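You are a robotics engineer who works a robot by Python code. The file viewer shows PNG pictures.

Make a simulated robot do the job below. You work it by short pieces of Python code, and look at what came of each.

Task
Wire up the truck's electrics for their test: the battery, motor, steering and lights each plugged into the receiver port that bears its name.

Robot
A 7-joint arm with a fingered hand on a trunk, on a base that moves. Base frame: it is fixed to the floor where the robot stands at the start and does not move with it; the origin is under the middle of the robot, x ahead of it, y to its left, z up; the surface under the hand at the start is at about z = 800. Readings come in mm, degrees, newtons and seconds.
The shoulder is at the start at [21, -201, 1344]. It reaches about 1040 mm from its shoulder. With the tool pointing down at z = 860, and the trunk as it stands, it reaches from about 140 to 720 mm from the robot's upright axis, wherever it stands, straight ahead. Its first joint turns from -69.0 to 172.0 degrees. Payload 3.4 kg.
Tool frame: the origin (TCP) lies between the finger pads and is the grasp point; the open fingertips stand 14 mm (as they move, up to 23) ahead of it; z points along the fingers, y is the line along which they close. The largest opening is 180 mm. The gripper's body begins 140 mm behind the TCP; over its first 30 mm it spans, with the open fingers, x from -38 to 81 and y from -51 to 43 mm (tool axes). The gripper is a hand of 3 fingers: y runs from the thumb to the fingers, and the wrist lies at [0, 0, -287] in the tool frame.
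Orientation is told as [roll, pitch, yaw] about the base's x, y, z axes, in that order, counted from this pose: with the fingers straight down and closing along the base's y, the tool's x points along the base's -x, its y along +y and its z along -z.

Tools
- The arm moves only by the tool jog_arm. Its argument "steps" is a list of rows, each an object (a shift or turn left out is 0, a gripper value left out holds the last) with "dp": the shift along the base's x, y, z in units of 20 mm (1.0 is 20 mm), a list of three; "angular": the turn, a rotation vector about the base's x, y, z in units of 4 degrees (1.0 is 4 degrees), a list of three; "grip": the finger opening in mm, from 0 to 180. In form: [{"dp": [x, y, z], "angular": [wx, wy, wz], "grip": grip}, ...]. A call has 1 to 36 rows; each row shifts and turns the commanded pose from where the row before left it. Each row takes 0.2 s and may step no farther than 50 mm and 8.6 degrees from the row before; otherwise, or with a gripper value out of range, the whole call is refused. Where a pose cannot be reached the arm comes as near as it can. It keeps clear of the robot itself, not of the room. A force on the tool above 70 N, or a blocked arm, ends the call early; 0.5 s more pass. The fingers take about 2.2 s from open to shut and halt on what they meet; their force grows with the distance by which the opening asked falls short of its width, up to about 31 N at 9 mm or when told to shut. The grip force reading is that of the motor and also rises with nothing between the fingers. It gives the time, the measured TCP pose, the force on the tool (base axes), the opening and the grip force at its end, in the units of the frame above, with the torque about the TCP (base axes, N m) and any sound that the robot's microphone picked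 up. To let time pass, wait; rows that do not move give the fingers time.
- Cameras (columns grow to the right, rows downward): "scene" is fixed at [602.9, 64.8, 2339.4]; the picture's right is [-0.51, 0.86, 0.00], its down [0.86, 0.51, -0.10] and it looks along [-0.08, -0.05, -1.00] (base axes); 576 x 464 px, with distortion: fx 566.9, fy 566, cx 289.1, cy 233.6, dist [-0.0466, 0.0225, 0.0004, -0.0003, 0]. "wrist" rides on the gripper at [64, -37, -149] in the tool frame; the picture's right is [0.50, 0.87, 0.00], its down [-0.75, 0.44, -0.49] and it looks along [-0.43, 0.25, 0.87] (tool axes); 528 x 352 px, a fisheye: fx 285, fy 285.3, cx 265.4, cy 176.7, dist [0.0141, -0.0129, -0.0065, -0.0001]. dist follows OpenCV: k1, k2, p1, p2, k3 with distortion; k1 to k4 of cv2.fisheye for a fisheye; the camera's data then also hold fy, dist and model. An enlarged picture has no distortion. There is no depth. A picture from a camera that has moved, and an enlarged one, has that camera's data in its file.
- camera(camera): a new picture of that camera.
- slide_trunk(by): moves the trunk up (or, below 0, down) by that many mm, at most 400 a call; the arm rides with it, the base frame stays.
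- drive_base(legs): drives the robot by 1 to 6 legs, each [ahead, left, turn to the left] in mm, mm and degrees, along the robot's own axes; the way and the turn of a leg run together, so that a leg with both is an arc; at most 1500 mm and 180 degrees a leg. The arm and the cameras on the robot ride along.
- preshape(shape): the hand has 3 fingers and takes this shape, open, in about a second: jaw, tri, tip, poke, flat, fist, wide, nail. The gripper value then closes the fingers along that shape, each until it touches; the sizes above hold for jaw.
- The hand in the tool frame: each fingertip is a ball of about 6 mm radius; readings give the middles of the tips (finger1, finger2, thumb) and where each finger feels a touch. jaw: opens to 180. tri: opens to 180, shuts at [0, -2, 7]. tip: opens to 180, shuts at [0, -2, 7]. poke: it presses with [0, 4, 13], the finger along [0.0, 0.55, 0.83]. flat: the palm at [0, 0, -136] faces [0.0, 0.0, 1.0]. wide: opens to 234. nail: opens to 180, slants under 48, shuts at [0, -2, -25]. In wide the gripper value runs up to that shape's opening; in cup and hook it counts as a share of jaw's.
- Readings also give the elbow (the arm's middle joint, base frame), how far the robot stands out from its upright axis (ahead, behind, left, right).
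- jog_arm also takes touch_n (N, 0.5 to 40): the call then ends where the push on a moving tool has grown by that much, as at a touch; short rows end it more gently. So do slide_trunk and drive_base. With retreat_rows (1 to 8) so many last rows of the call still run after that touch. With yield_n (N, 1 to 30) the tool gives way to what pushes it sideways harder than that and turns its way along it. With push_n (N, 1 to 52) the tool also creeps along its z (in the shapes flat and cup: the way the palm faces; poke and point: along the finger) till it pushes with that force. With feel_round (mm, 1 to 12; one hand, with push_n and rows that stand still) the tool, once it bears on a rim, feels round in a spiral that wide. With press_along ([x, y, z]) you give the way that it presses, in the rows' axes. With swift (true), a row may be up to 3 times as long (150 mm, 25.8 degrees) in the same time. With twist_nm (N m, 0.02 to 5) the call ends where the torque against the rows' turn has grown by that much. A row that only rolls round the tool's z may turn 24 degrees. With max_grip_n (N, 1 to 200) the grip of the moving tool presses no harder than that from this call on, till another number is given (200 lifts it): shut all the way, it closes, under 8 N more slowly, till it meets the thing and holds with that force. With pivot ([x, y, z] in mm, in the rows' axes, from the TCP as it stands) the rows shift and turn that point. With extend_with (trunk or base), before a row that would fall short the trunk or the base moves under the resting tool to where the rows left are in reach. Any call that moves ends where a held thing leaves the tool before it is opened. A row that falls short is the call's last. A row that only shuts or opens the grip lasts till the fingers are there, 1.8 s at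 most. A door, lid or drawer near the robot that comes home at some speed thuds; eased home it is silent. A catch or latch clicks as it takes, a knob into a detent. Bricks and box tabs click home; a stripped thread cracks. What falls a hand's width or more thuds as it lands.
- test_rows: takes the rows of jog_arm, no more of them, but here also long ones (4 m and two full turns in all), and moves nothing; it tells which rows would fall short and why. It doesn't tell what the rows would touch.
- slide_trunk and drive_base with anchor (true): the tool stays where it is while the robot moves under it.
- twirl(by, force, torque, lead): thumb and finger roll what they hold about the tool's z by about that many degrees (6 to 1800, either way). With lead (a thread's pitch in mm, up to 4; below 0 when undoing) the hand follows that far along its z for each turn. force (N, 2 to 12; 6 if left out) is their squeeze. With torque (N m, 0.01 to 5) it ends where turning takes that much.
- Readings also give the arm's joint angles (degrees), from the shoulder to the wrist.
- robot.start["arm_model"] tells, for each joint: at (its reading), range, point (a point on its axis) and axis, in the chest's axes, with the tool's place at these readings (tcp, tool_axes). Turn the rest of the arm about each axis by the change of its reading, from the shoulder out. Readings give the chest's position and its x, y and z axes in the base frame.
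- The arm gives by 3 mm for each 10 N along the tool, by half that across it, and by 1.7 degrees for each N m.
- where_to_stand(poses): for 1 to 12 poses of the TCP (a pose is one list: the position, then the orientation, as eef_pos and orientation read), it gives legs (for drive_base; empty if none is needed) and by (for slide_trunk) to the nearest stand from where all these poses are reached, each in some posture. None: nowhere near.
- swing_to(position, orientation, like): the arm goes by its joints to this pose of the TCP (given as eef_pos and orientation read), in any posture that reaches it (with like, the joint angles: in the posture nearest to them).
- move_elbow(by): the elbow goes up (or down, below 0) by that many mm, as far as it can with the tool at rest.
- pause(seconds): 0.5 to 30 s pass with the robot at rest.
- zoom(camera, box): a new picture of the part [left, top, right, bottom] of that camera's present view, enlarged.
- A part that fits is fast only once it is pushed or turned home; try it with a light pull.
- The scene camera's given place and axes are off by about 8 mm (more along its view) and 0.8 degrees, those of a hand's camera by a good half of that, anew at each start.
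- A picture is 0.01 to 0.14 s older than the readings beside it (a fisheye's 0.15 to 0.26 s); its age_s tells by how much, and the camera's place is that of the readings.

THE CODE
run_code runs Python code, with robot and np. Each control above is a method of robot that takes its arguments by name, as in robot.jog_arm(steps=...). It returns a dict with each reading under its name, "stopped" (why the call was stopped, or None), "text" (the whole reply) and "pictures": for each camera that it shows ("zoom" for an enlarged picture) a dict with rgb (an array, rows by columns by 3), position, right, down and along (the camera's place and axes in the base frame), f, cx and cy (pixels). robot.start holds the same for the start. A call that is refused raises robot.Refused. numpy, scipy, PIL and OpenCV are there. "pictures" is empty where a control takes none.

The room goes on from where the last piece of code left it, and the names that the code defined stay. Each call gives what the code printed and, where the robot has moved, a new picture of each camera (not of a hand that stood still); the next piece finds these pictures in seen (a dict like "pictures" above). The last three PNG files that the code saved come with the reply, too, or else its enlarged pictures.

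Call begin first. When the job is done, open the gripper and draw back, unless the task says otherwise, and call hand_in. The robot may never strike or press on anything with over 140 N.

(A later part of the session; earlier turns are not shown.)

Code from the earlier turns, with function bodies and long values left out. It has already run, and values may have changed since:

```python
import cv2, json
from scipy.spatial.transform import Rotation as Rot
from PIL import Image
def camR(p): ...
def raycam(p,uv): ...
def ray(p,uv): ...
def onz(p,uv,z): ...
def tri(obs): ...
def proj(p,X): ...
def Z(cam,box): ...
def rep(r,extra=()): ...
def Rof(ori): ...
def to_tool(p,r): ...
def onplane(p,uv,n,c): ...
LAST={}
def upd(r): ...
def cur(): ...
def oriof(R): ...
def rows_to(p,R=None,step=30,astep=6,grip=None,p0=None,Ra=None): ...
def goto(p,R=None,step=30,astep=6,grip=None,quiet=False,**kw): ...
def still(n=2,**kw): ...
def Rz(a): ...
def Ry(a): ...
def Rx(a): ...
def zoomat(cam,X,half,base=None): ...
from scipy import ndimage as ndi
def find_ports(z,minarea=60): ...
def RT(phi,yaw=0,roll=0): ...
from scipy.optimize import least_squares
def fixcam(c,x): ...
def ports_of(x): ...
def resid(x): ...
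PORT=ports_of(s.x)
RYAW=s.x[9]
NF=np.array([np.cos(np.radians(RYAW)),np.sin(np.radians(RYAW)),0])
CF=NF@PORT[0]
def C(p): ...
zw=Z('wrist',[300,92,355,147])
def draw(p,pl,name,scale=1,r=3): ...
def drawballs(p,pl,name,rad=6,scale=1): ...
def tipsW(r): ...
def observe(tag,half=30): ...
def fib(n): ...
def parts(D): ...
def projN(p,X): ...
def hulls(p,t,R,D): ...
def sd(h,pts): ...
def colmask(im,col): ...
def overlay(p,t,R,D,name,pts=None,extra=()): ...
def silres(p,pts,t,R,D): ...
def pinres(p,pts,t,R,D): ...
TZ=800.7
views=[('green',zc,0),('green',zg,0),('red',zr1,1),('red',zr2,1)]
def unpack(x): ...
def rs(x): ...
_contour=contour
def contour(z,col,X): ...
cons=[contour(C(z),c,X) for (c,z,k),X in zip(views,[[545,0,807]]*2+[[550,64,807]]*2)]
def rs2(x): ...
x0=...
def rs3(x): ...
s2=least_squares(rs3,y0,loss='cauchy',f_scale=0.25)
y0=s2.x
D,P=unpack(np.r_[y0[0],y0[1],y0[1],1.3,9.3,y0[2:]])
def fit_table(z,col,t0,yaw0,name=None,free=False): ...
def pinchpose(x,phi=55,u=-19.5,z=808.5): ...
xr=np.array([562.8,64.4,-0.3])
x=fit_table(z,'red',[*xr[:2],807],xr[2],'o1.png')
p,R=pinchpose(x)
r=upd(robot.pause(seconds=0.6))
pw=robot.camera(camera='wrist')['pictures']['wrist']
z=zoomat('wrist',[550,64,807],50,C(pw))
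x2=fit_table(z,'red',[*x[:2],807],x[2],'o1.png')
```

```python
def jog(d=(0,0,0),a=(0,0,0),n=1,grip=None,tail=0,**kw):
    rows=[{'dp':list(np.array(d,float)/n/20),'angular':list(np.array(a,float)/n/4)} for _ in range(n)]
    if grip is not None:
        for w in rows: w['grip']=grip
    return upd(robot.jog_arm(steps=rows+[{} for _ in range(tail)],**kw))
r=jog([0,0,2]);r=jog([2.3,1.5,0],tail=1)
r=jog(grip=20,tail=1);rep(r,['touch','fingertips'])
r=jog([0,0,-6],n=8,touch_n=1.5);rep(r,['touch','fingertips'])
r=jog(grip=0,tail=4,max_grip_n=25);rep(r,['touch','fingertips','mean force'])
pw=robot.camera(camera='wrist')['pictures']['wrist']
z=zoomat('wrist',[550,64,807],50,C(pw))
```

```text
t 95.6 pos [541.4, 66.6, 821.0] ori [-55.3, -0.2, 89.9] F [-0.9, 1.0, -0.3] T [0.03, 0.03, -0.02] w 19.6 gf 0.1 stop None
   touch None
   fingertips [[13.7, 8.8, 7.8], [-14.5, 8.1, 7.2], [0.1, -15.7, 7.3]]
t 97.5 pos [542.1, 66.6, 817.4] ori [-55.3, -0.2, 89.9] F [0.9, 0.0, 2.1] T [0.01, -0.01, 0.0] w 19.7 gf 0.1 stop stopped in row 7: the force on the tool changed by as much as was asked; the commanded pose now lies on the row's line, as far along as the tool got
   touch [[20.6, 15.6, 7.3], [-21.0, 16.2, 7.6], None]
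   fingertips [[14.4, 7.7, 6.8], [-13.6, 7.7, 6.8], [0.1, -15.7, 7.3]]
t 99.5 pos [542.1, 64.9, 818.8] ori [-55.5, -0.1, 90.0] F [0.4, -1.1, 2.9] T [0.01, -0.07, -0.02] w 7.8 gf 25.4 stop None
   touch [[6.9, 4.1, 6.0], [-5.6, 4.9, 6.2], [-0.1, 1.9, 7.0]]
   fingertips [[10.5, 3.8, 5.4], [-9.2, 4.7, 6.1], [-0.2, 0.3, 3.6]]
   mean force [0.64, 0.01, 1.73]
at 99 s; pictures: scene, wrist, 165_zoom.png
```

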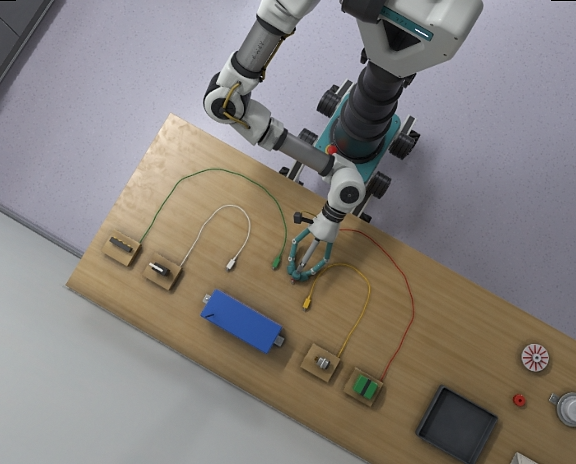

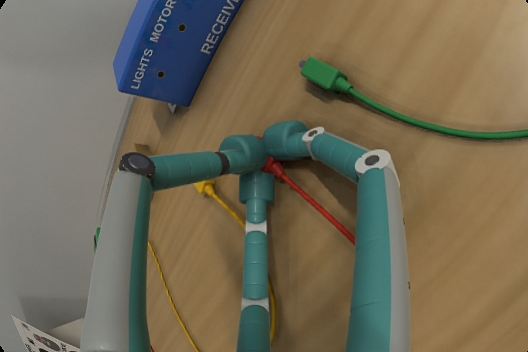

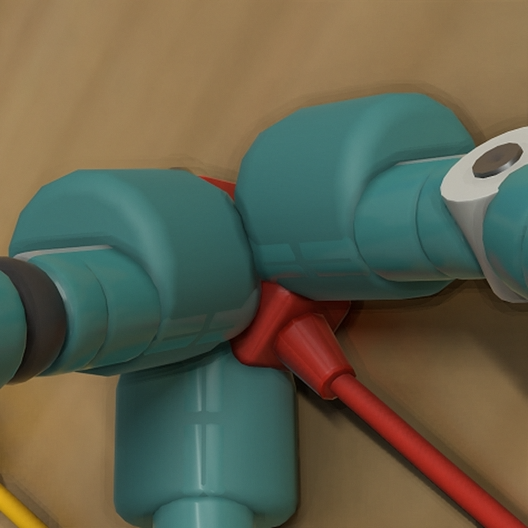

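```python
r=jog(grip=21,tail=2);rep(r,['touch','fingertips','mean force'])
pw=robot.camera(camera='wrist')['pictures']['wrist']
z=zoomat('wrist',[550,64,807],50,C(pw))
x2=fit_table(z,'red',[*x2[:2],807],x2[2],'o1.png')
print((tipsW(r)-[x2[0],x2[1],TZ+6.2])@Rz(x2[2]))
for g in (15,11.5,8):
    r=jog(grip=g,tail=3);rep(r,['touch','fingertips','mean force'])
    z=zoomat('wrist',[550,64,807],50,C(pw))
    Image.fromarray(z['rgb']).save(f'g{g}.png')
    if r['grasp_force']>13: break
```

```text
t 101.2 pos [542.1, 66.3, 817.4] ori [-55.4, -0.3, 90.1] F [-0.2, 0.1, 1.5] T [-0.01, -0.01, -0.02] w 21.1 gf 0.0 stop None
   touch [[21.4, 15.6, 7.1], [-21.9, 16.8, 6.2], None]
   fingertips [[15.4, 8.1, 7.0], [-15.5, 7.7, 7.5], [0.8, -17.0, 7.1]]
   mean force [0.05, -0.11, 1.35]
red fit [564.77  66.63  -0.04] med 0.1 183
[[-21.47 -15.69  -0.22]
 [-20.91  15.21  -0.02]
 [ -7.17  -1.16  20.46]]
t 102.4 pos [542.6, 66.1, 817.4] ori [-55.4, -0.3, 90.1] F [-1.0, -0.5, 1.6] T [0.03, 0.03, -0.03] w 14.9 gf 0.1 stop None
   touch [[17.1, 14.8, 7.6], [-16.3, 13.4, 8.3], None]
   fingertips [[13.1, 7.1, 8.0], [-12.2, 7.9, 8.6], [0.0, -14.7, 7.0]]
   mean force [-0.27, -0.14, 0.63]
t 103.9 pos [542.6, 66.1, 817.0] ori [-55.4, -0.3, 90.1] F [0.9, 1.2, 0.3] T [0.0, 0.01, -0.02] w 11.9 gf 0.1 stop None
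   touch [[7.4, 7.3, 8.7], [-5.4, 6.9, 8.4], None]
   fingertips [[12.2, 6.8, 7.5], [-12.2, 6.6, 8.2], [0.4, -11.7, 7.1]]
   mean force [0.18, 0.11, 0.38]
t 105.7 pos [542.5, 66.1, 816.9] ori [-55.4, -0.3, 90.1] F [0.2, 1.0, 0.2] T [-0.03, -0.02, -0.03] w 11.2 gf 11.5 stop None
   touch [[7.2, 3.5, 6.6], [-6.2, 3.4, 7.1], [0.3, -1.5, 7.4]]
   fingertips [[10.0, 3.7, 7.4], [-9.8, 3.1, 6.5], [0.4, -4.8, 5.1]]
   mean force [0.06, -0.19, -0.33]
at 106 s; pictures: scene, wrist, g15.png, g11.5.png, g8.png
```

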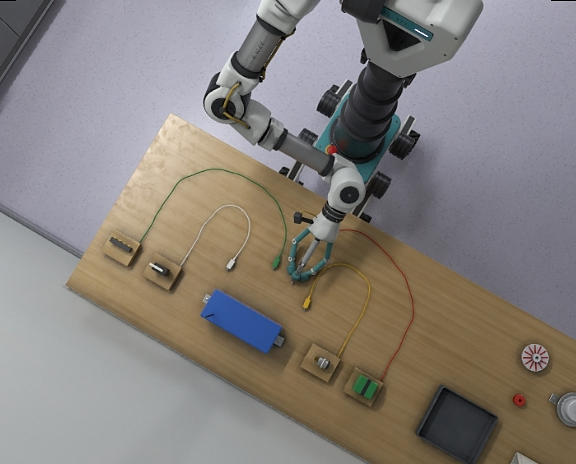

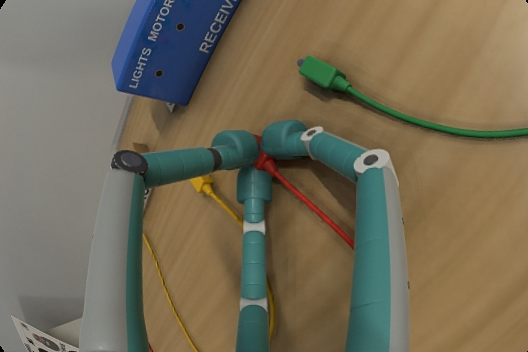

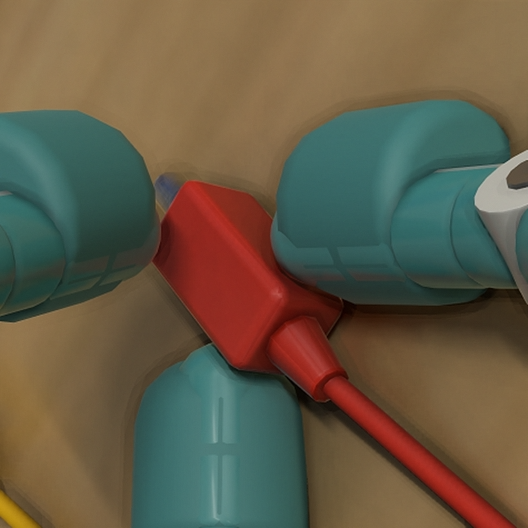

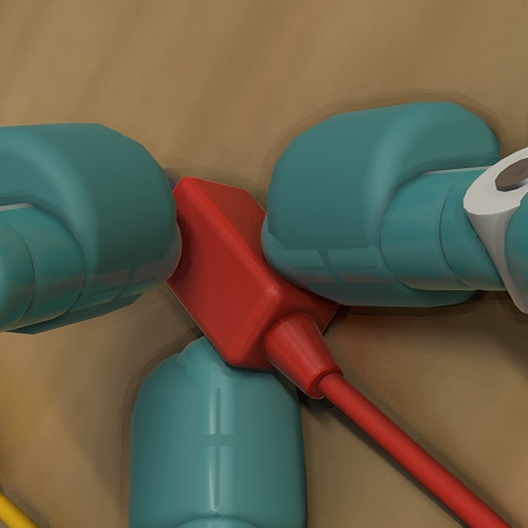

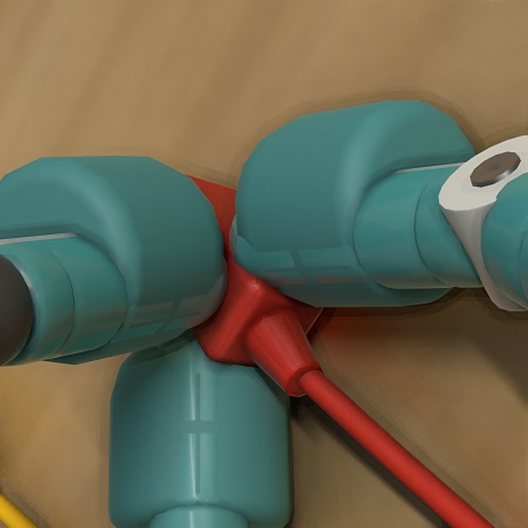

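```python
r=jog([0,0,8],n=2,tail=1);rep(r,['touch','fingertips'])
r=jog([6,0,24],n=4,tail=1);rep(r,['touch','fingertips'])
r=upd(robot.pause(seconds=0.8));rep(r,['touch','fingertips','mean force'])
BOX=[215,110,315,210]
z=Z('wrist',BOX)
zs=zoomat('scene',np.array(r['eef_pos'])+[15,0,-10],22)
```

```text
t 106.6 pos [541.2, 66.5, 825.6] ori [-55.4, -0.3, 90.1] F [1.1, 0.2, 0.6] T [0.01, 0.0, -0.01] w 10.9 gf 9.4 stop None
   touch [[6.9, 4.0, 7.2], [-6.8, 3.8, 6.9], [-0.4, -2.4, 6.5]]
   fingertips [[9.2, 3.7, 7.4], [-10.0, 4.9, 7.6], [0.4, -4.8, 5.1]]
t 108.3 pos [547.7, 65.5, 849.2] ori [-55.4, -0.3, 90.1] F [0.0, -0.5, -1.4] T [-0.01, 0.0, -0.04] w 9.8 gf 5.3 stop None
   touch [[6.4, 5.7, 7.4], [-6.7, 5.1, 7.3], [-0.2, -1.8, 8.8]]
   fingertips [[10.6, 4.9, 7.7], [-11.3, 5.0, 6.5], [-0.7, -6.8, 5.9]]
t 109.1 pos [547.7, 65.4, 849.2] ori [-55.4, -0.3, 90.1] F [-0.2, -0.1, 0.3] T [0.01, 0.0, 0.01] w 10.3 gf 9.2 stop None
   touch [[5.7, 3.9, 7.3], [-7.0, 4.4, 6.8], [-0.2, -1.8, 6.5]]
   fingertips [[10.1, 3.4, 7.2], [-10.7, 4.0, 6.7], [-0.1, -6.1, 5.8]]
   mean force [-0.24, -0.15, -0.31]
at 109 s; pictures: scene, wrist, 180_zoom.png, 182_zoom.png
```

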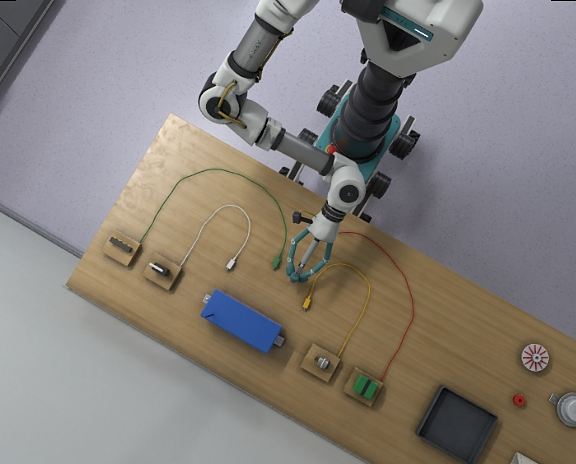

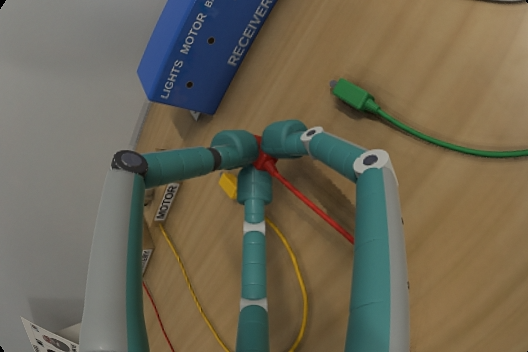

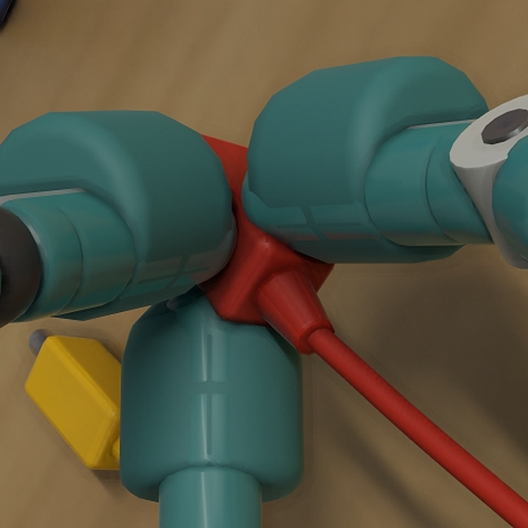

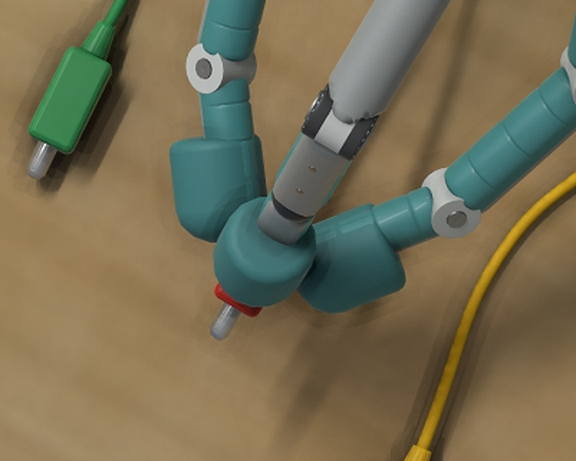

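```python
pw=robot.camera(camera='wrist')['pictures']['wrist']
zg3=zoomat('wrist',[545,0,807],32,C(pw))
xg=fit_table(zg3,'green',[558,2,807],5)
xw=fit_table(zw,'white',[622,-97,807],3,'o1.png')
ps=robot.camera(camera='scene')['pictures']['scene']
sg=zoomat('scene',[560,0,807],30,ps); sw=zoomat('scene',[628,-102,807],30,ps); sy=zoomat('scene',[614,126,807],30,ps)
def fit_scene(z,col,t0,yaw0,name=None):
    pts=contour(z,col,np.array(t0)+Rz(yaw0)@[-13,0,0])
    def mk(x): return np.array([x[0],x[1],TZ+D['H']/2]),Rz(x[2])
    x=np.array([t0[0],t0[1],yaw0],float)
    for fs in(3,0.7,0.3): 
        s=least_squares(lambda x:silres(z,pts,*mk(x),D),x,loss='cauchy',f_scale=fs);x=s.x
    if name: overlay(z,*mk(x),D,name,pts)
    print(col,'scene fit',x,'med',np.median(np.abs(s.fun)).round(2),len(pts))
    return x
sxg=fit_scene(sg,'green',[574,0,807],5,'o2.png'); sxw=fit_scene(sw,'white',[641,-102,807],3); sxy=fit_scene(sy,'yellow',[627,126,807],3)
sr=Z('scene',[195,280,295,360]); Image.fromarray(sr['rgb']).save('sr.png')
```

```text
green fit [556.9    2.26   5.  ] med 0.1 276
white fit [ 626.17 -103.11   -2.75] med 0.21 198
green scene fit [573.85   0.1    4.98] med 0.23 70
white scene fit [ 640.71 -104.81   -3.08] med 0.14 70
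yellow scene fit [626.13 127.89   7.92] med 0.22 75
at 109 s; pictures: o1.png, o2.png, sr.png
```

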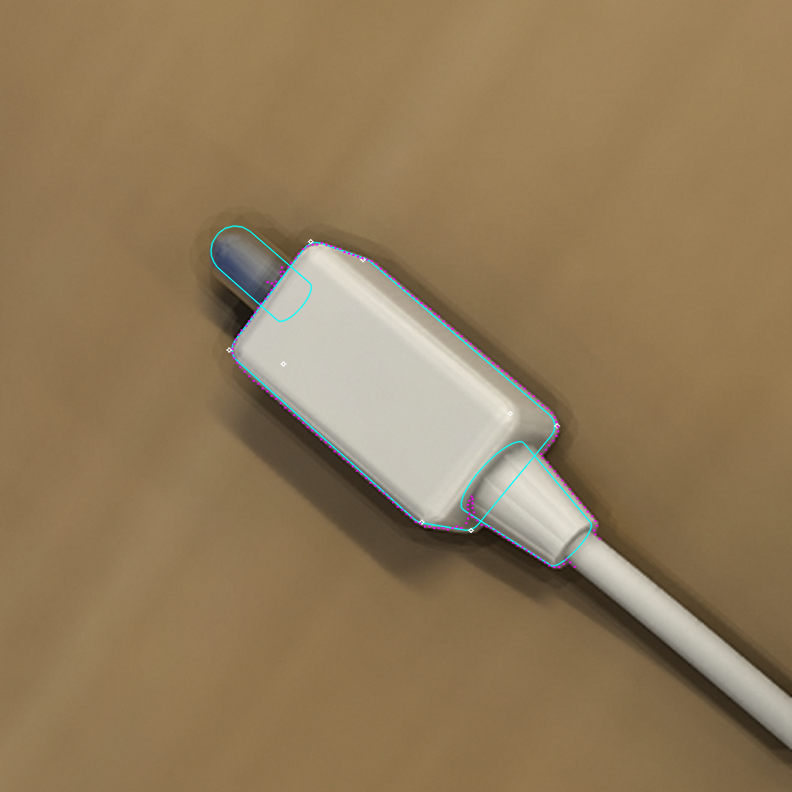

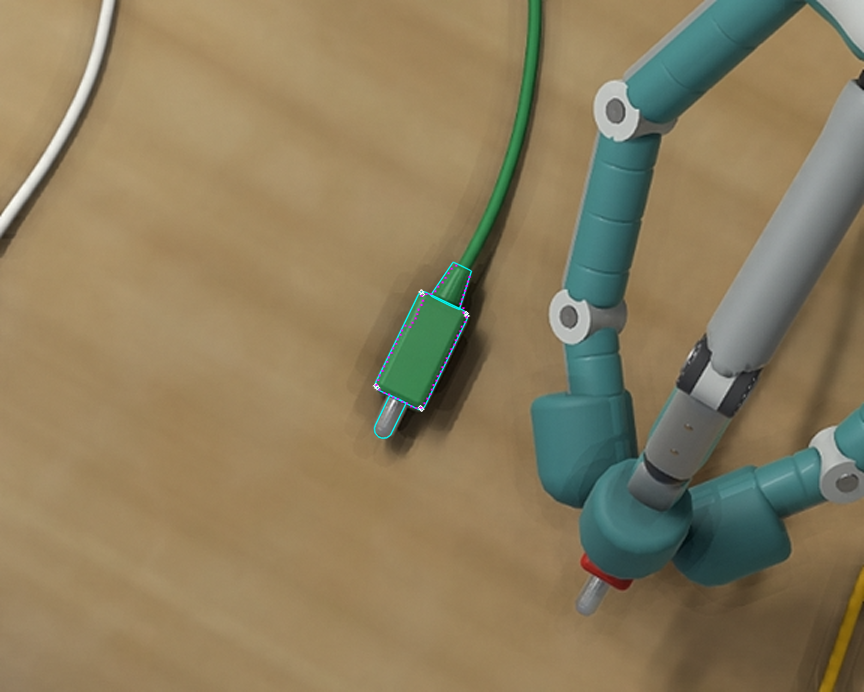

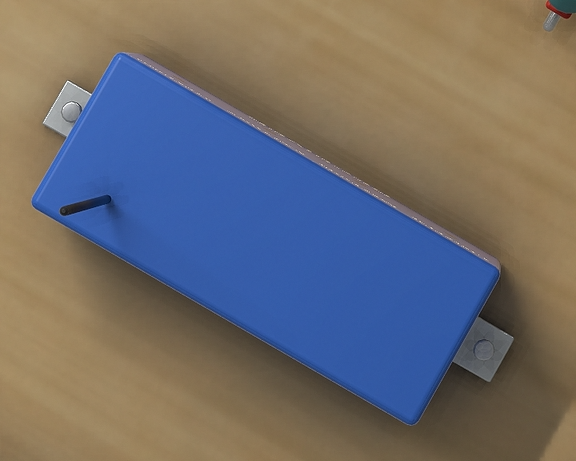

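```python
g=cv2.GaussianBlur(sr['rgb'].astype(np.float32),(0,0),0.7)
m=(g[...,2]-g[...,0])>25; m=ndi.binary_fill_holes(m); lab,n=ndi.label(m); m=lab==lab[230,280]
cs,_=cv2.findContours(m.astype(np.uint8),cv2.RETR_EXTERNAL,cv2.CHAIN_APPROX_NONE); rc=cs[0][:,0].astype(float)
PC=PORT.mean(0); TV=np.array([-NF[1],NF[0],0])
def recv_edges(cam):
    Pw=np.array([onz(cam,q,878.5) for q in rc[::2]]); return np.c_[(Pw-PC)@NF,(Pw-PC)@TV]
q=recv_edges(sr)
mid=(q[:,0]>q[:,0].min()+10)&(q[:,0]<q[:,0].max()-10)
iL=mid&(q[:,1]>0);iR=mid&(q[:,1]<0);iF=(np.abs(q[:,1])<85)&(q[:,0]<50);iB=(np.abs(q[:,1])<85)&(q[:,0]>50)
print(q[iL,1].mean(),q[iR,1].mean(),np.polyfit(q[iF,1],q[iF,0],1),np.polyfit(q[iB,1],q[iB,0],1))
ugs=proj(sg,[*sxg[:2],807]);uws=proj(sw,[*sxw[:2],807])
def rsc(x):
    q=recv_edges(fixcam(sr,x))
    out=[(q[iL,1].mean()+q[iR,1].mean())/2/0.15,(q[iF,0].mean()-0.5)/0.7,np.polyfit(q[iB,1],q[iB,0],1)[0]/0.004]
    out+=list((onz(fixcam(sg,x),ugs,807)[:2]-[557.5,2.0])/0.6)+list((onz(fixcam(sw,x),uws,807)[:2]-[626.2,-103.1])/0.9)
    return np.r_[out,x[:2]/6,x[2]/12,x[3:]/0.6]
s3_=least_squares(rsc,np.zeros(6));SCAL=s3_.x;print(SCAL,s3_.fun)
def CS(p): return fixcam(p,SCAL)
def pinmask(z):
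    g=cv2.GaussianBlur(z['rgb'].astype(np.float32),(0,0),0.8);S=g.sum(2)+1
    return (g[...,2]/S>0.285)&(g[...,2]/S<0.42)&(g[...,0]/S>0.285)&(S>170)
def pincontour(z,t,R):
    m=ndi.binary_fill_holes(ndi.binary_opening(pinmask(z),iterations=1));lab,n=ndi.label(m)
    u,v=proj(z,t+R@[6,0,0]);ys,xs=np.nonzero(m);k=np.argmin(np.hypot(xs-u,ys-v));m=lab==lab[ys[k],xs[k]]
    cs,_=cv2.findContours(m.astype(np.uint8),cv2.RETR_EXTERNAL,cv2.CHAIN_APPROX_NONE);pts=cs[0][:,0].astype(float)
    c=np.array([np.nonzero(m)[1].mean(),np.nonzero(m)[0].mean()])
    ax=proj(z,t+R@[10,0,0])-proj(z,t);L=np.linalg.norm(ax);ax/=L
    s=(pts-c)@ax;ok=(s>s.max()-0.8*L)&(np.linalg.norm(pts-c,axis=1)<1.2*L)
    d=pts-c; pts=pts+0.5*d/np.linalg.norm(d,axis=1,keepdims=True)
    return pts[ok]
def touches(n=5):
    T=[];F=[]
    for _ in range(n):
        r=still(1)
        if r.get('touch') and all(a is not None for a in r['touch']): T.append(r['touch'])
        F.append(r['fingertips'])
    return (np.mean(T,0) if T else None),np.mean(F,0)
def held_contour(z,col,t,R):
    pts=_contour(z,col,None)
    H=hulls(z,t,R,D);ppm=z['f']/np.linalg.norm(t-z['position'])
    d=np.minimum(sd(H[0],pts),sd(H[1],pts))/ppm
    e=proj(z,t+R@[-D['L']-D['rl']+1.0,0,0]);ax=e-proj(z,t+R@[-D['L'],0,0]);ax/=np.linalg.norm(ax)
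    return pts[(np.abs(d)<3.5)&((pts-e)@ax<0)]
def fit_held(col,g0=None,phi=55,usepin=True,show=True):
    T,F=touches(4)
    r=upd(robot.pause(seconds=0.5));pt,Rt=cur()
    z=C(Z('wrist',BOX)); zs=CS(zoomat('scene',pt+[30,-2,-8],22))
    Rn=RT(phi).T
    if g0 is None: g0=np.r_[np.array([0,4,7])+Rn@[20.5,0,-2.4],0,0,0]
    def mk(x): return pt+Rt@x[:3],Rt@Rn@Rot.from_euler('xyz',x[3:],degrees=True).as_matrix()
    x=np.array(g0,float)
    pp=pincontour(zs,*mk(x)) if usepin else None
    for it,fs in enumerate((1.0,0.4,0.2)):
        pts=held_contour(z,col,*mk(x[:6]))
        def f(x):
            t,R=mk(x[:6]);out=[silres(z,pts,t,R,D)]
            if usepin: out.append(0.5*pinres(zs,pp,t+[x[6],x[7],0],R,D))
            rob=np.concatenate(out);rob=np.sign(rob)*fs*np.sqrt(np.log1p((rob/fs)**2))/0.5
            pri=[x[3]/8,x[4]/25,x[5]/8,x[6]/1.0,x[7]/0.8]
            if T is not None:
                Tp=(T@Rt.T+pt-t)@R
                pri+=[(Tp[0,1]+Tp[1,1])/2/0.5,(Tp[2,2]-D['H']/2)/0.8]
            return np.r_[rob,pri]
        x=least_squares(f,np.r_[x[:6],0,0] if it==0 else x).x
    t,R=mk(x[:6])
    if show:
        overlay(z,t,R,D,'hw.png',pts); overlay(zs,t+[x[6],x[7],0],R,D,'hs.png',pp)
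    print('in hand',x,'tip',t+R@[10,0,0],'axis yaw/pitch',np.degrees(np.arctan2(R[1,0],R[0,0])).round(1),np.degrees(np.arcsin(R[2,0])).round(1),'gf',r['grasp_force'])
    if T is not None: print('touch in plug frame',((T@Rt.T+pt-t)@R).round(1).tolist())
    return x[:6],t,R
r=jog(grip=4.5,tail=3);rep(r,['touch','fingertips'])
gh,t,R=fit_held('red')
```

```text
95.04339400222605 -103.58048631238694 [ 0.01 13.48] [ 0.01 92.79]
[  1.1    0.49 -16.61   0.53   0.31  -0.62] [-0.09 -1.12  0.2   0.68  0.34  0.4   0.03  0.18  0.08 -1.38  0.89  0.52 -1.03]
t 110.1 pos [547.6, 65.5, 849.2] ori [-55.4, -0.3, 90.1] F [0.6, -0.5, -0.5] T [0.01, -0.01, -0.01] w 10.7 gf 22.1 stop None
   touch [[5.7, 2.2, 5.9], [-7.0, 2.7, 5.9], [0.8, -0.2, 4.5]]
   fingertips [[9.1, 3.1, 7.5], [-10.2, 2.5, 6.5], [-0.4, -3.7, 3.1]]
in hand [-0.28 -2.81 23.73 -3.87  4.2   0.73 -0.26  0.06] tip [578.71  66.03 837.38] axis yaw/pitch 0.8 -3.8 gf 17.2
touch in plug frame [[-18.2, -6.2, 2.4], [-18.1, 7.0, 3.6], [-17.2, -0.6, 6.8]]
at 113 s; pictures: scene, wrist, hw.png, hs.png
```

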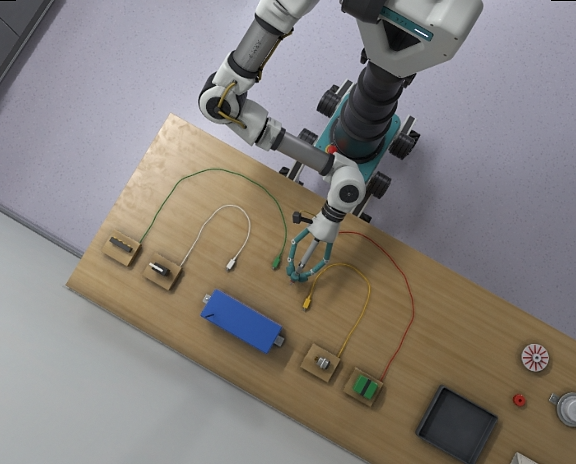

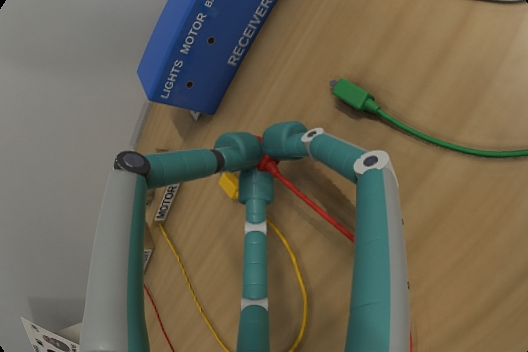

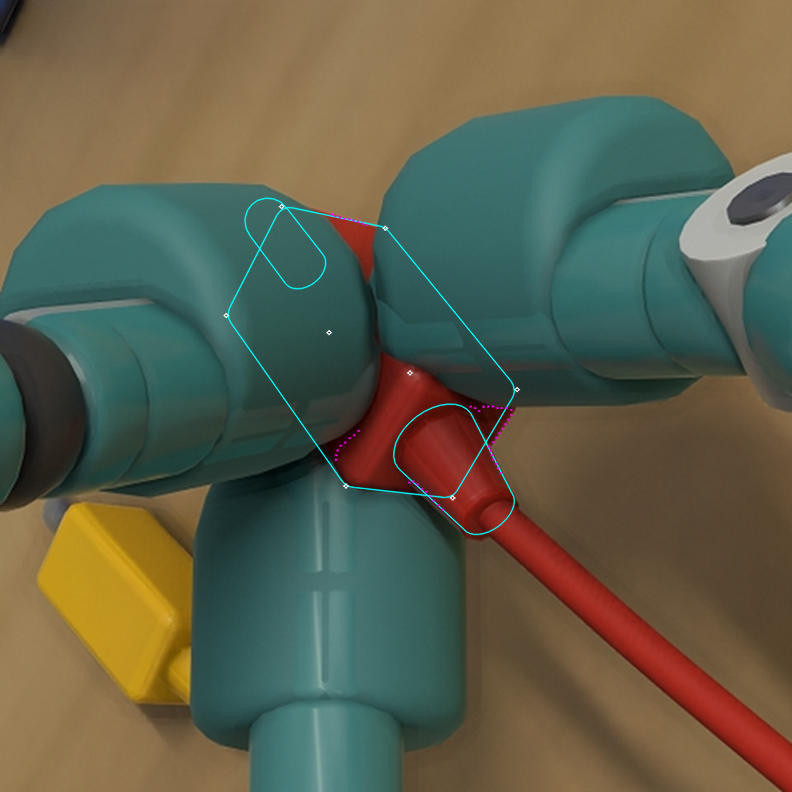

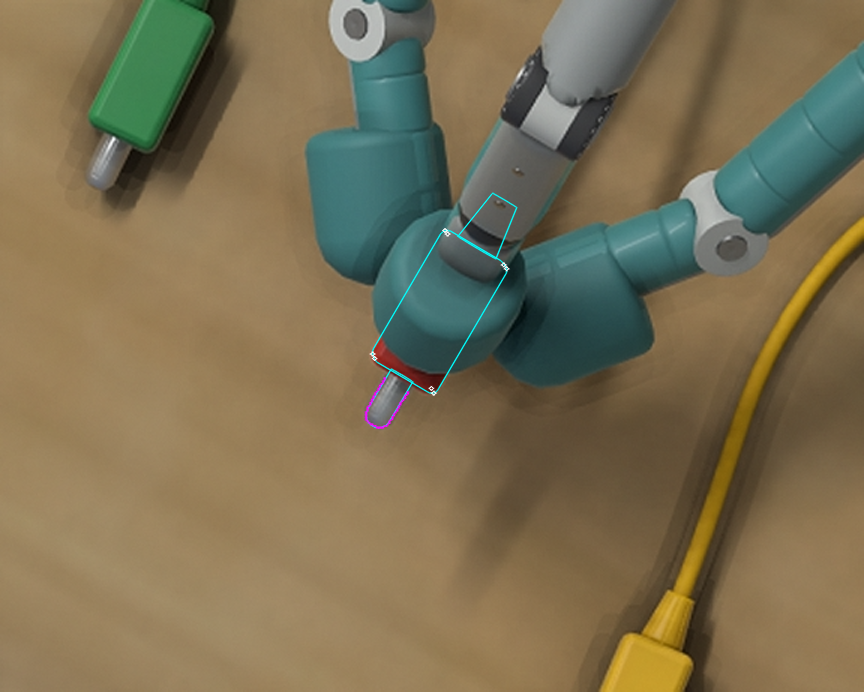

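```python
def chroma(im,col):
    g=cv2.GaussianBlur(im.astype(np.float32),(0,0),1.0);R_,G,B=g[...,0],g[...,1],g[...,2];S=g.sum(2)+6
    return dict(red=(R_-G)/S,green=(G-np.maximum(R_,B))/S,yellow=(R_+G-2.6*B)/S*0.6,white=np.minimum(np.minimum(R_,B),G)/255.)[col]
def edge_points(z,col,t,R,rng=1.3):
    """search along the normals of the model outline for the plug's colour edge"""
    ch=chroma(z['rgb'],col);ppm=z['f']/np.linalg.norm(t-z['position']);H=hulls(z,t,R,D)
    thr=dict(red=0.25,green=0.12,yellow=0.28,white=0.25)[col]
    out=[];ss=np.arange(-rng*ppm,rng*ppm+.01,0.5)
    e=proj(z,t+R@[-D['L']-D['rl']+1.0,0,0]);ax=e-proj(z,t+R@[-D['L'],0,0]);ax/=np.linalg.norm(ax)
    for k in(0,1):
        q,h=H[k];Vx=q[h.vertices];seg=np.roll(Vx,-1,0)-Vx;ln=np.linalg.norm(seg,axis=1);cum=np.r_[0,np.cumsum(ln)]
        for s in np.arange(0,cum[-1],3.):
            i=np.searchsorted(cum,s,'right')-1;d=seg[i]/ln[i];p=Vx[i]+d*(s-cum[i]);n=np.array([d[1],-d[0]])
            if sd(H[1-k],p[None])[0]<0.5*ppm or (p-e)@ax>0: continue
            P=p+ss[:,None]*n;v=ndi.map_coordinates(ch,[P[:,1],P[:,0]],order=1,mode='nearest')
            if v[:4].mean()<thr or v[-4:].mean()>thr: continue
            gr=-np.gradient(ndi.gaussian_filter1d(v,1.5));j=np.argmax(gr)
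            if 2<j<len(ss)-3: out.append(P[j])
    return np.array(out).reshape(-1,2)
def fit_held(col,g0=None,phi=55,usepin=True,show=True):
    T,F=touches(4)
    r=upd(robot.pause(seconds=0.5));pt,Rt=cur()
    z=C(Z('wrist',BOX)); zs=CS(zoomat('scene',pt+[30,-2,-8],22))
    Rn=RT(phi).T
    if g0 is None: g0=np.array([-0.3,-2.8,23.7,0,4,0])
    def mk(x): return pt+Rt@x[:3],Rt@Rn@Rot.from_euler('xyz',x[3:6],degrees=True).as_matrix()
    x=np.r_[g0,0,0].astype(float)
    pp=pincontour(zs,*mk(x)) if usepin else None
    for it,(fs,rng) in enumerate(((0.8,2.2),(0.4,1.5),(0.15,1.0),(0.15,0.9))):
        pts=edge_points(z,col,*mk(x),rng)
        def f(x):
            t,R=mk(x);out=[silres(z,pts,t,R,D)]
            if usepin: out.append(0.5*pinres(zs,pp,t+[x[6],x[7],0],R,D))
            rob=np.concatenate(out);rob=np.sign(rob)*fs*np.sqrt(np.log1p((rob/fs)**2))/0.4
            pri=[x[3]/8,x[4]/25,x[5]/8,x[6]/1.0,x[7]/0.8]
            if T is not None:
                Tp=(T@Rt.T+pt-t)@R
                pri+=[(Tp[0,1]+Tp[1,1])/2/0.5,(Tp[2,2]-D['H']/2)/0.8]
            return np.r_[rob,pri]
        s=least_squares(f,x);x=s.x
    t,R=mk(x)
    cov=np.linalg.inv(s.jac.T@s.jac)
    tipf=lambda x:mk(x)[0]+mk(x)[1]@[10,0,0]
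    J=np.array([(tipf(x+1e-3*np.eye(8)[i])-tipf(x))/1e-3 for i in range(8)]).T
    if show:
        overlay(z,t,R,D,'hw.png',pts); overlay(zs,t+[x[6],x[7],0],R,D,'hs.png',pp)
    print('in hand',x,'n',len(pts),'tip',tipf(x),'+-',np.sqrt(np.diag(J@cov@J.T)),'axis yaw/pitch',np.degrees(np.arctan2(R[1,0],R[0,0])).round(1),np.degrees(np.arcsin(R[2,0])).round(1),'gf',r['grasp_force'])
    if T is not None: print('touch in plug frame',((T@Rt.T+pt-t)@R).round(1).tolist())
    LAST['hz']=(z,zs)
    return x[:6],t,R
BOX=[232,122,300,190]
gh,t,R=fit_held('red',gh)
```

```text
in hand [-0.09 -1.28 24.62 -2.53  8.15  0.06 -0.03  0.28] n 80 tip [578.5   65.73 834.93] +- [0.56 0.25 1.14] axis yaw/pitch 0.2 -7.7 gf 17.0
touch in plug frame [[-18.2, -6.3, 2.8], [-18.2, 6.9, 3.7], [-17.0, -0.7, 7.0]]
at 116 s; pictures: scene, wrist, hw.png, hs.png
```

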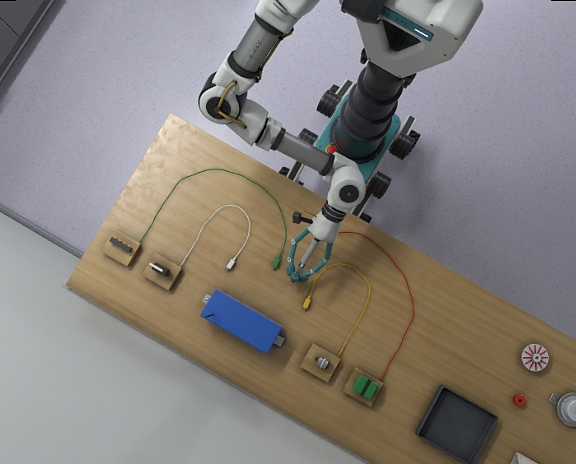

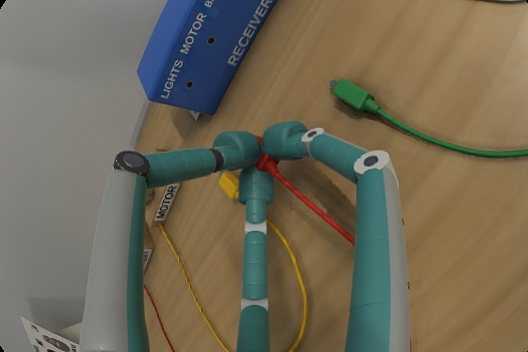

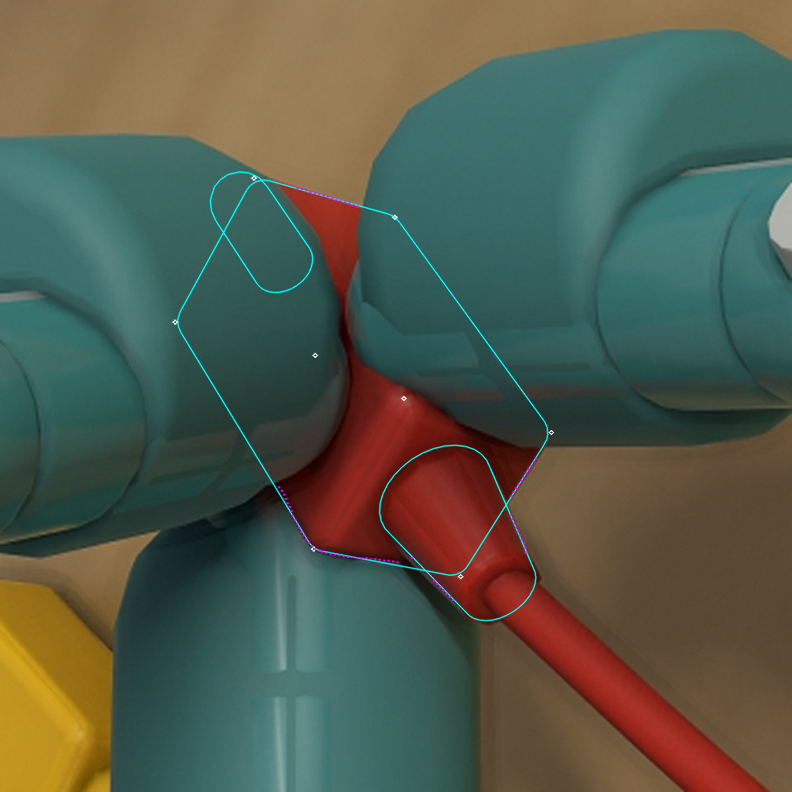

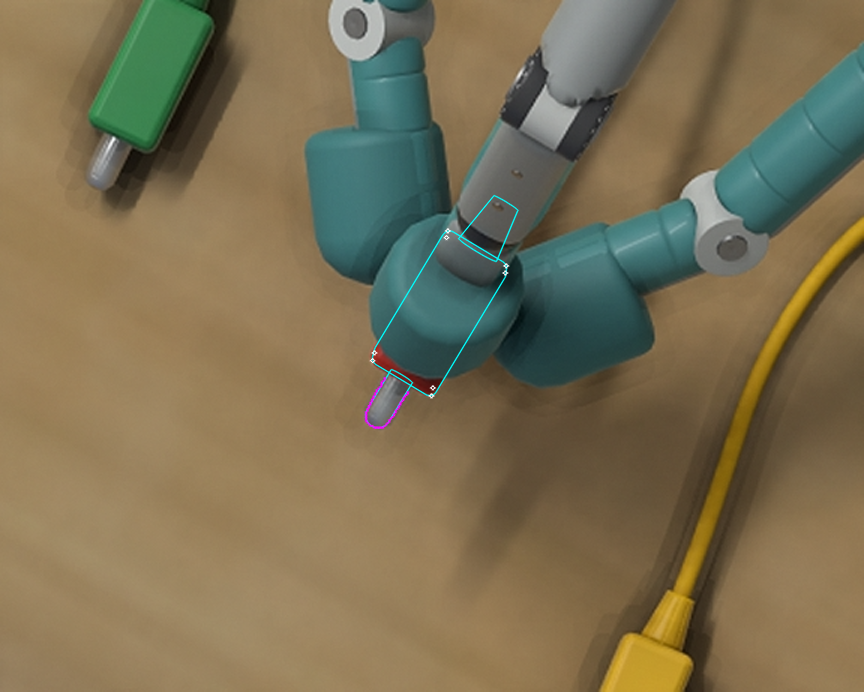

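```python
def plug_in_tool(g,phi=55):
    return np.array(g[:3]),RT(phi).T@Rot.from_euler('xyz',g[3:6],degrees=True).as_matrix()
def pose_for(g,tip,yaw=None,pitch=0):
    yaw=RYAW if yaw is None else yaw
    tp,Rp=plug_in_tool(g)
    def f(a):
        ax=RT(a[0],a[1])@Rp[:,0]
        return [np.degrees(np.arctan2(ax[1],ax[0]))-yaw,np.degrees(np.arcsin(ax[2]))-pitch]
    a=least_squares(f,[55,0]).x;R=RT(*a)
    return np.array(tip)-R@(tp+Rp@[10,0,0]),R,a
def port_now(i):
    pw=robot.camera(camera='wrist')['pictures']['wrist'];out={}
    for k,P in enumerate(PORT):
        u,v=proj(C(pw),P)
        if not(12<u<516 and 12<v<340): continue
        z=zoomat('wrist',P,24,C(pw));c=find_ports(z)
        if not c: continue
        X=[onplane(C(z),q[:2],NF,CF) for q in c];j=int(np.argmin([np.linalg.norm(x-P) for x in X]))
        if np.linalg.norm(X[j]-P)<8: out[k]=(X[j]-P,C(z),c[j][:2])
    print('port offsets',{k:v[0].round(2).tolist() for k,v in out.items()})
    return out
p,R,a=pose_for(gh,PORT[1]-NF*10);print(p,a)
r=goto([615,60,862],R,step=12,astep=2)
r=goto([630,p[1],860],R,step=12)
r=goto(p,R,step=6)
r=upd(robot.pause(seconds=0.6))
po=port_now(1)
gh,t,Rp=fit_held('red',gh)
print('tip rel port',(t+Rp@[10,0,0]-PORT[1])@Rz(RYAW))
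```

```text
[643.32 -20.6  853.96] [63.15  1.63]
t 118.2 pos [613.3, 60.0, 863.0] ori [-62.9, 0.0, 91.4] F [-0.2, -0.5, 0.0] T [-0.04, 0.01, -0.03] w 8.8 gf 15.3 stop None
t 120.1 pos [630.3, -21.5, 859.5] ori [-62.9, 0.0, 91.4] F [-0.1, -0.4, -0.5] T [-0.02, 0.0, -0.01] w 8.8 gf 15.3 stop None
t 121.2 pos [644.7, -19.3, 854.5] ori [-63.4, -0.1, 91.9] F [-0.4, -0.2, 0.5] T [0.02, 0.0, -0.01] w 8.8 gf 15.0 stop None
port offsets {0: [0.04, -1.49, 0.33], 2: [0.04, -1.25, 0.25], 3: [0.04, -1.42, 0.2]}
in hand [ 0.61 -1.25 27.29 -3.29  8.76 -0.94  0.07  1.03] n 80 tip [679.67 -19.   843.13] +- [0.6  0.28 1.06] axis yaw/pitch 1.0 -0.4 gf 15.6
touch in plug frame [[-20.7, -5.7, 4.1], [-20.6, 6.9, 4.5], [-18.7, 0.1, 7.9]]
tip rel port [-6.16  0.47 -0.85]
at 124 s; pictures: scene, wrist, hw.png, hs.png
```

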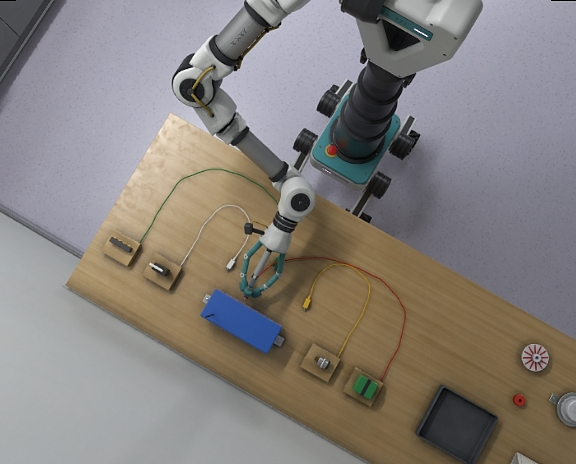

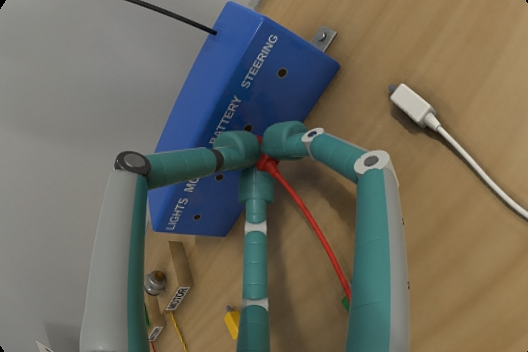

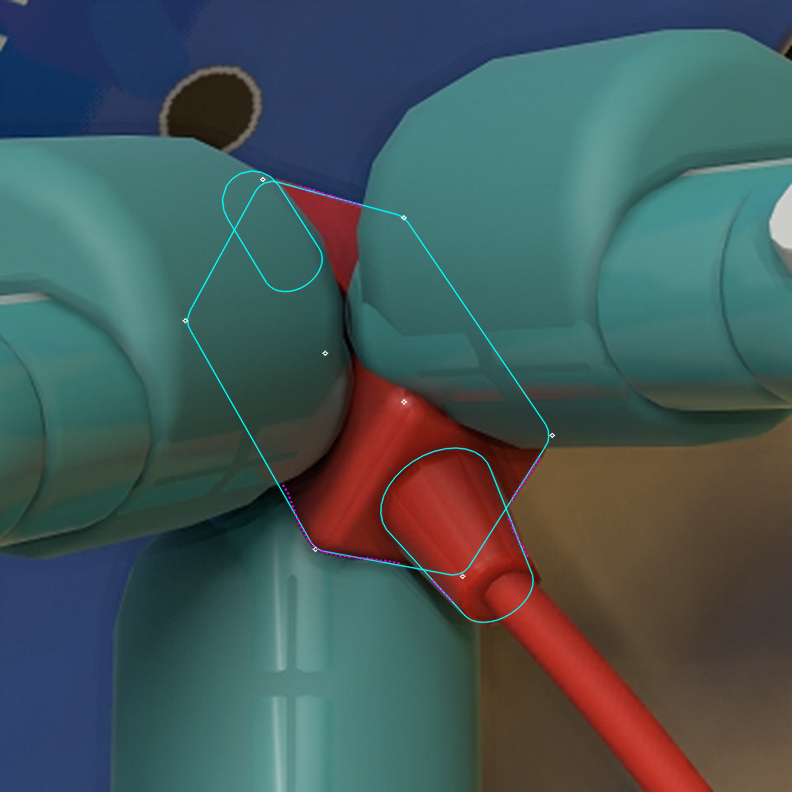

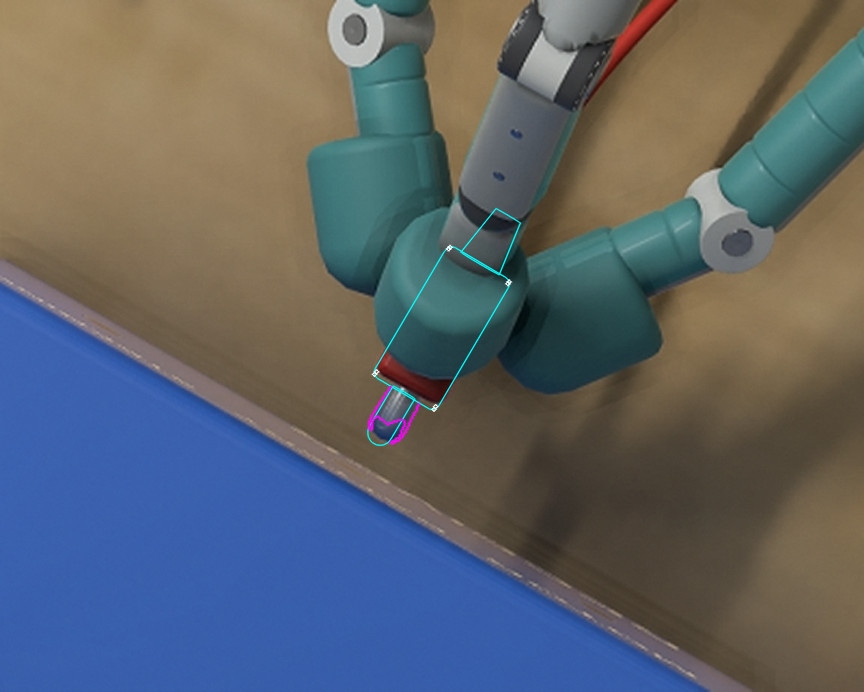

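```python
def pincontour(z,t,R,rng=2.0):
    g=cv2.GaussianBlur(z['rgb'].astype(np.float32),(0,0),0.7);ch=g[...,2]/(g.sum(2)+1)
    ppm=z['f']/np.linalg.norm(t-z['position']);out=[];ss=np.arange(-rng*ppm,rng*ppm+.01,0.25)
    a=proj(z,t);ax=proj(z,t+R@[10,0,0])-a;L=np.linalg.norm(ax);ax/=L;nn=np.array([ax[1],-ax[0]]);pr=D['pr']*ppm
    S=[(a+ax*s*L+sg*nn*pr,sg*nn) for s in np.linspace(0.25,0.72,8) for sg in(1,-1)]
    for th in np.linspace(-1.1,1.1,9):
        n=ax*np.cos(th)+nn*np.sin(th);S.append((a+ax*(L-pr)+n*pr,n))
    for p,n in S:
        P=p+ss[:,None]*n;v=ndi.map_coordinates(ch,[P[:,1],P[:,0]],order=1,mode='nearest')
        gr=-np.gradient(ndi.gaussian_filter1d(v,2));j=np.argmax(gr)
        if 1<j<len(ss)-2 and v[:j].max()-v[j:].min()>0.03: out.append(P[j])
    return np.array(out)
gold=np.array([-0.09,-1.28,24.62,-2.53,8.15,0.06])
def scene_tip(g):
    pt,Rt=cur();tp,Rp=plug_in_tool(g);t=pt+Rt@tp;R=Rt@Rp
    zs=CS(zoomat('scene',pt+[30,-2,-8],22));d=np.zeros(2)
    for rng in(2.2,1.5,1.0):
        pp=pincontour(zs,t+[*d,0],R,rng)
        d=least_squares(lambda d:pinres(zs,pp,t+[*d,0],R,D),d,loss='cauchy',f_scale=0.3).x
    im=dict(zs);overlay(zs,t+[*d,0],R,D,'hs.png',pp)
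    u,v=(proj(zs,t+[*d,0])*1.5).astype(int);Image.open('hs.png').crop((u-120,v-100,u+120,v+140)).resize((720,720),Image.BICUBIC).save('hs.png')
    return t+R@[10,0,0],t+R@[10,0,0]+[*d,0]
def offsets(g,i):
    po=port_now(i);dP=np.mean([v[0] for v in po.values()],0)
    tw,ts=scene_tip(g)
    ow=(tw-PORT[i]-dP)@Rz(RYAW);os_=(ts-PORT[i])@Rz(RYAW)
    print('tip-port wrist',ow,' scene',os_[:2]);return ow,os_
ow,os_=offsets(gold,1)
```

```text
port offsets {0: [0.04, -1.47, 0.37], 2: [0.04, -1.26, 0.3], 3: [0.04, -1.43, 0.26]}
tip-port wrist [-8.54  2.72  0.17]  scene [-7.35  2.22]
at 124 s; pictures: hs.png
```

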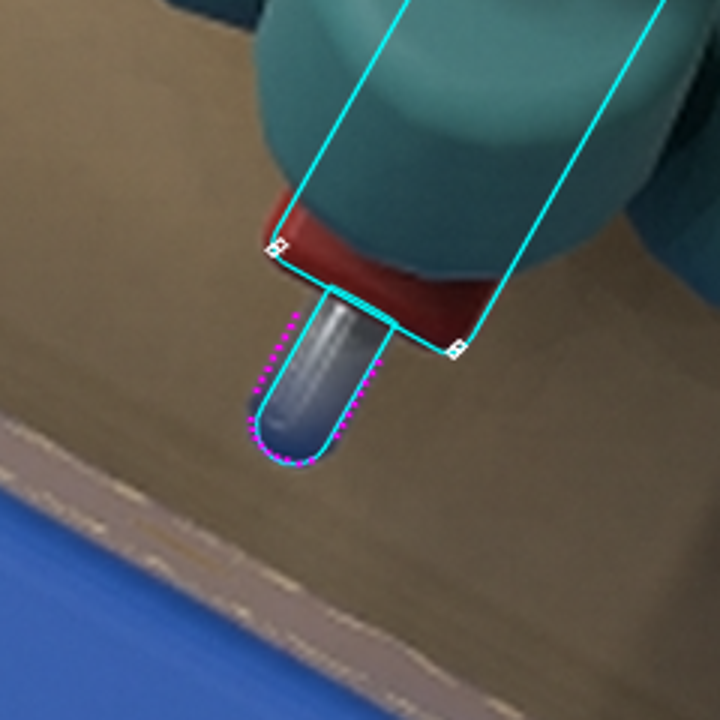

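```python
def jl(u=0,v=0,w=0,**kw): return jog(Rz(RYAW)@[u,v,w],**kw)
r=jl(3,-2.3,-0.2,n=2,tail=2);r=upd(robot.pause(seconds=0.5));rep(r)
ow,os_=offsets(gold,1)
lat=(ow[1]+os_[1])/2
if abs(lat)<1.2 and abs(ow[2])<1.2:
    r=jl(0,-lat,-ow[2],tail=1)
    p_before=np.array(r['eef_pos'])
    r=jl(16,n=20,touch_n=4);rep(r,['touch'])
    r=upd(robot.pause(seconds=0.5));rep(r,['mean force'])
    print('went',(np.array(r['eef_pos'])-p_before)@Rz(RYAW))
    z=Z('wrist',BOX);zs=zoomat('scene',cur()[0]+[35,-2,-8],18)
```

```text
t 124.9 pos [647.4, -21.6, 852.6] ori [-63.4, -0.1, 91.9] F [0.2, -1.0, 0.3] T [0.02, -0.02, -0.01] w 9.3 gf 15.4 stop None
port offsets {0: [0.0, -0.12, 0.51], 2: [-0.02, 0.57, 0.34], 3: [-0.02, 0.67, 0.27]}
tip-port wrist [-5.91 -1.32 -1.6 ]  scene [-3.98 -0.6 ]
at 125 s; pictures: scene, wrist, hs.png
```

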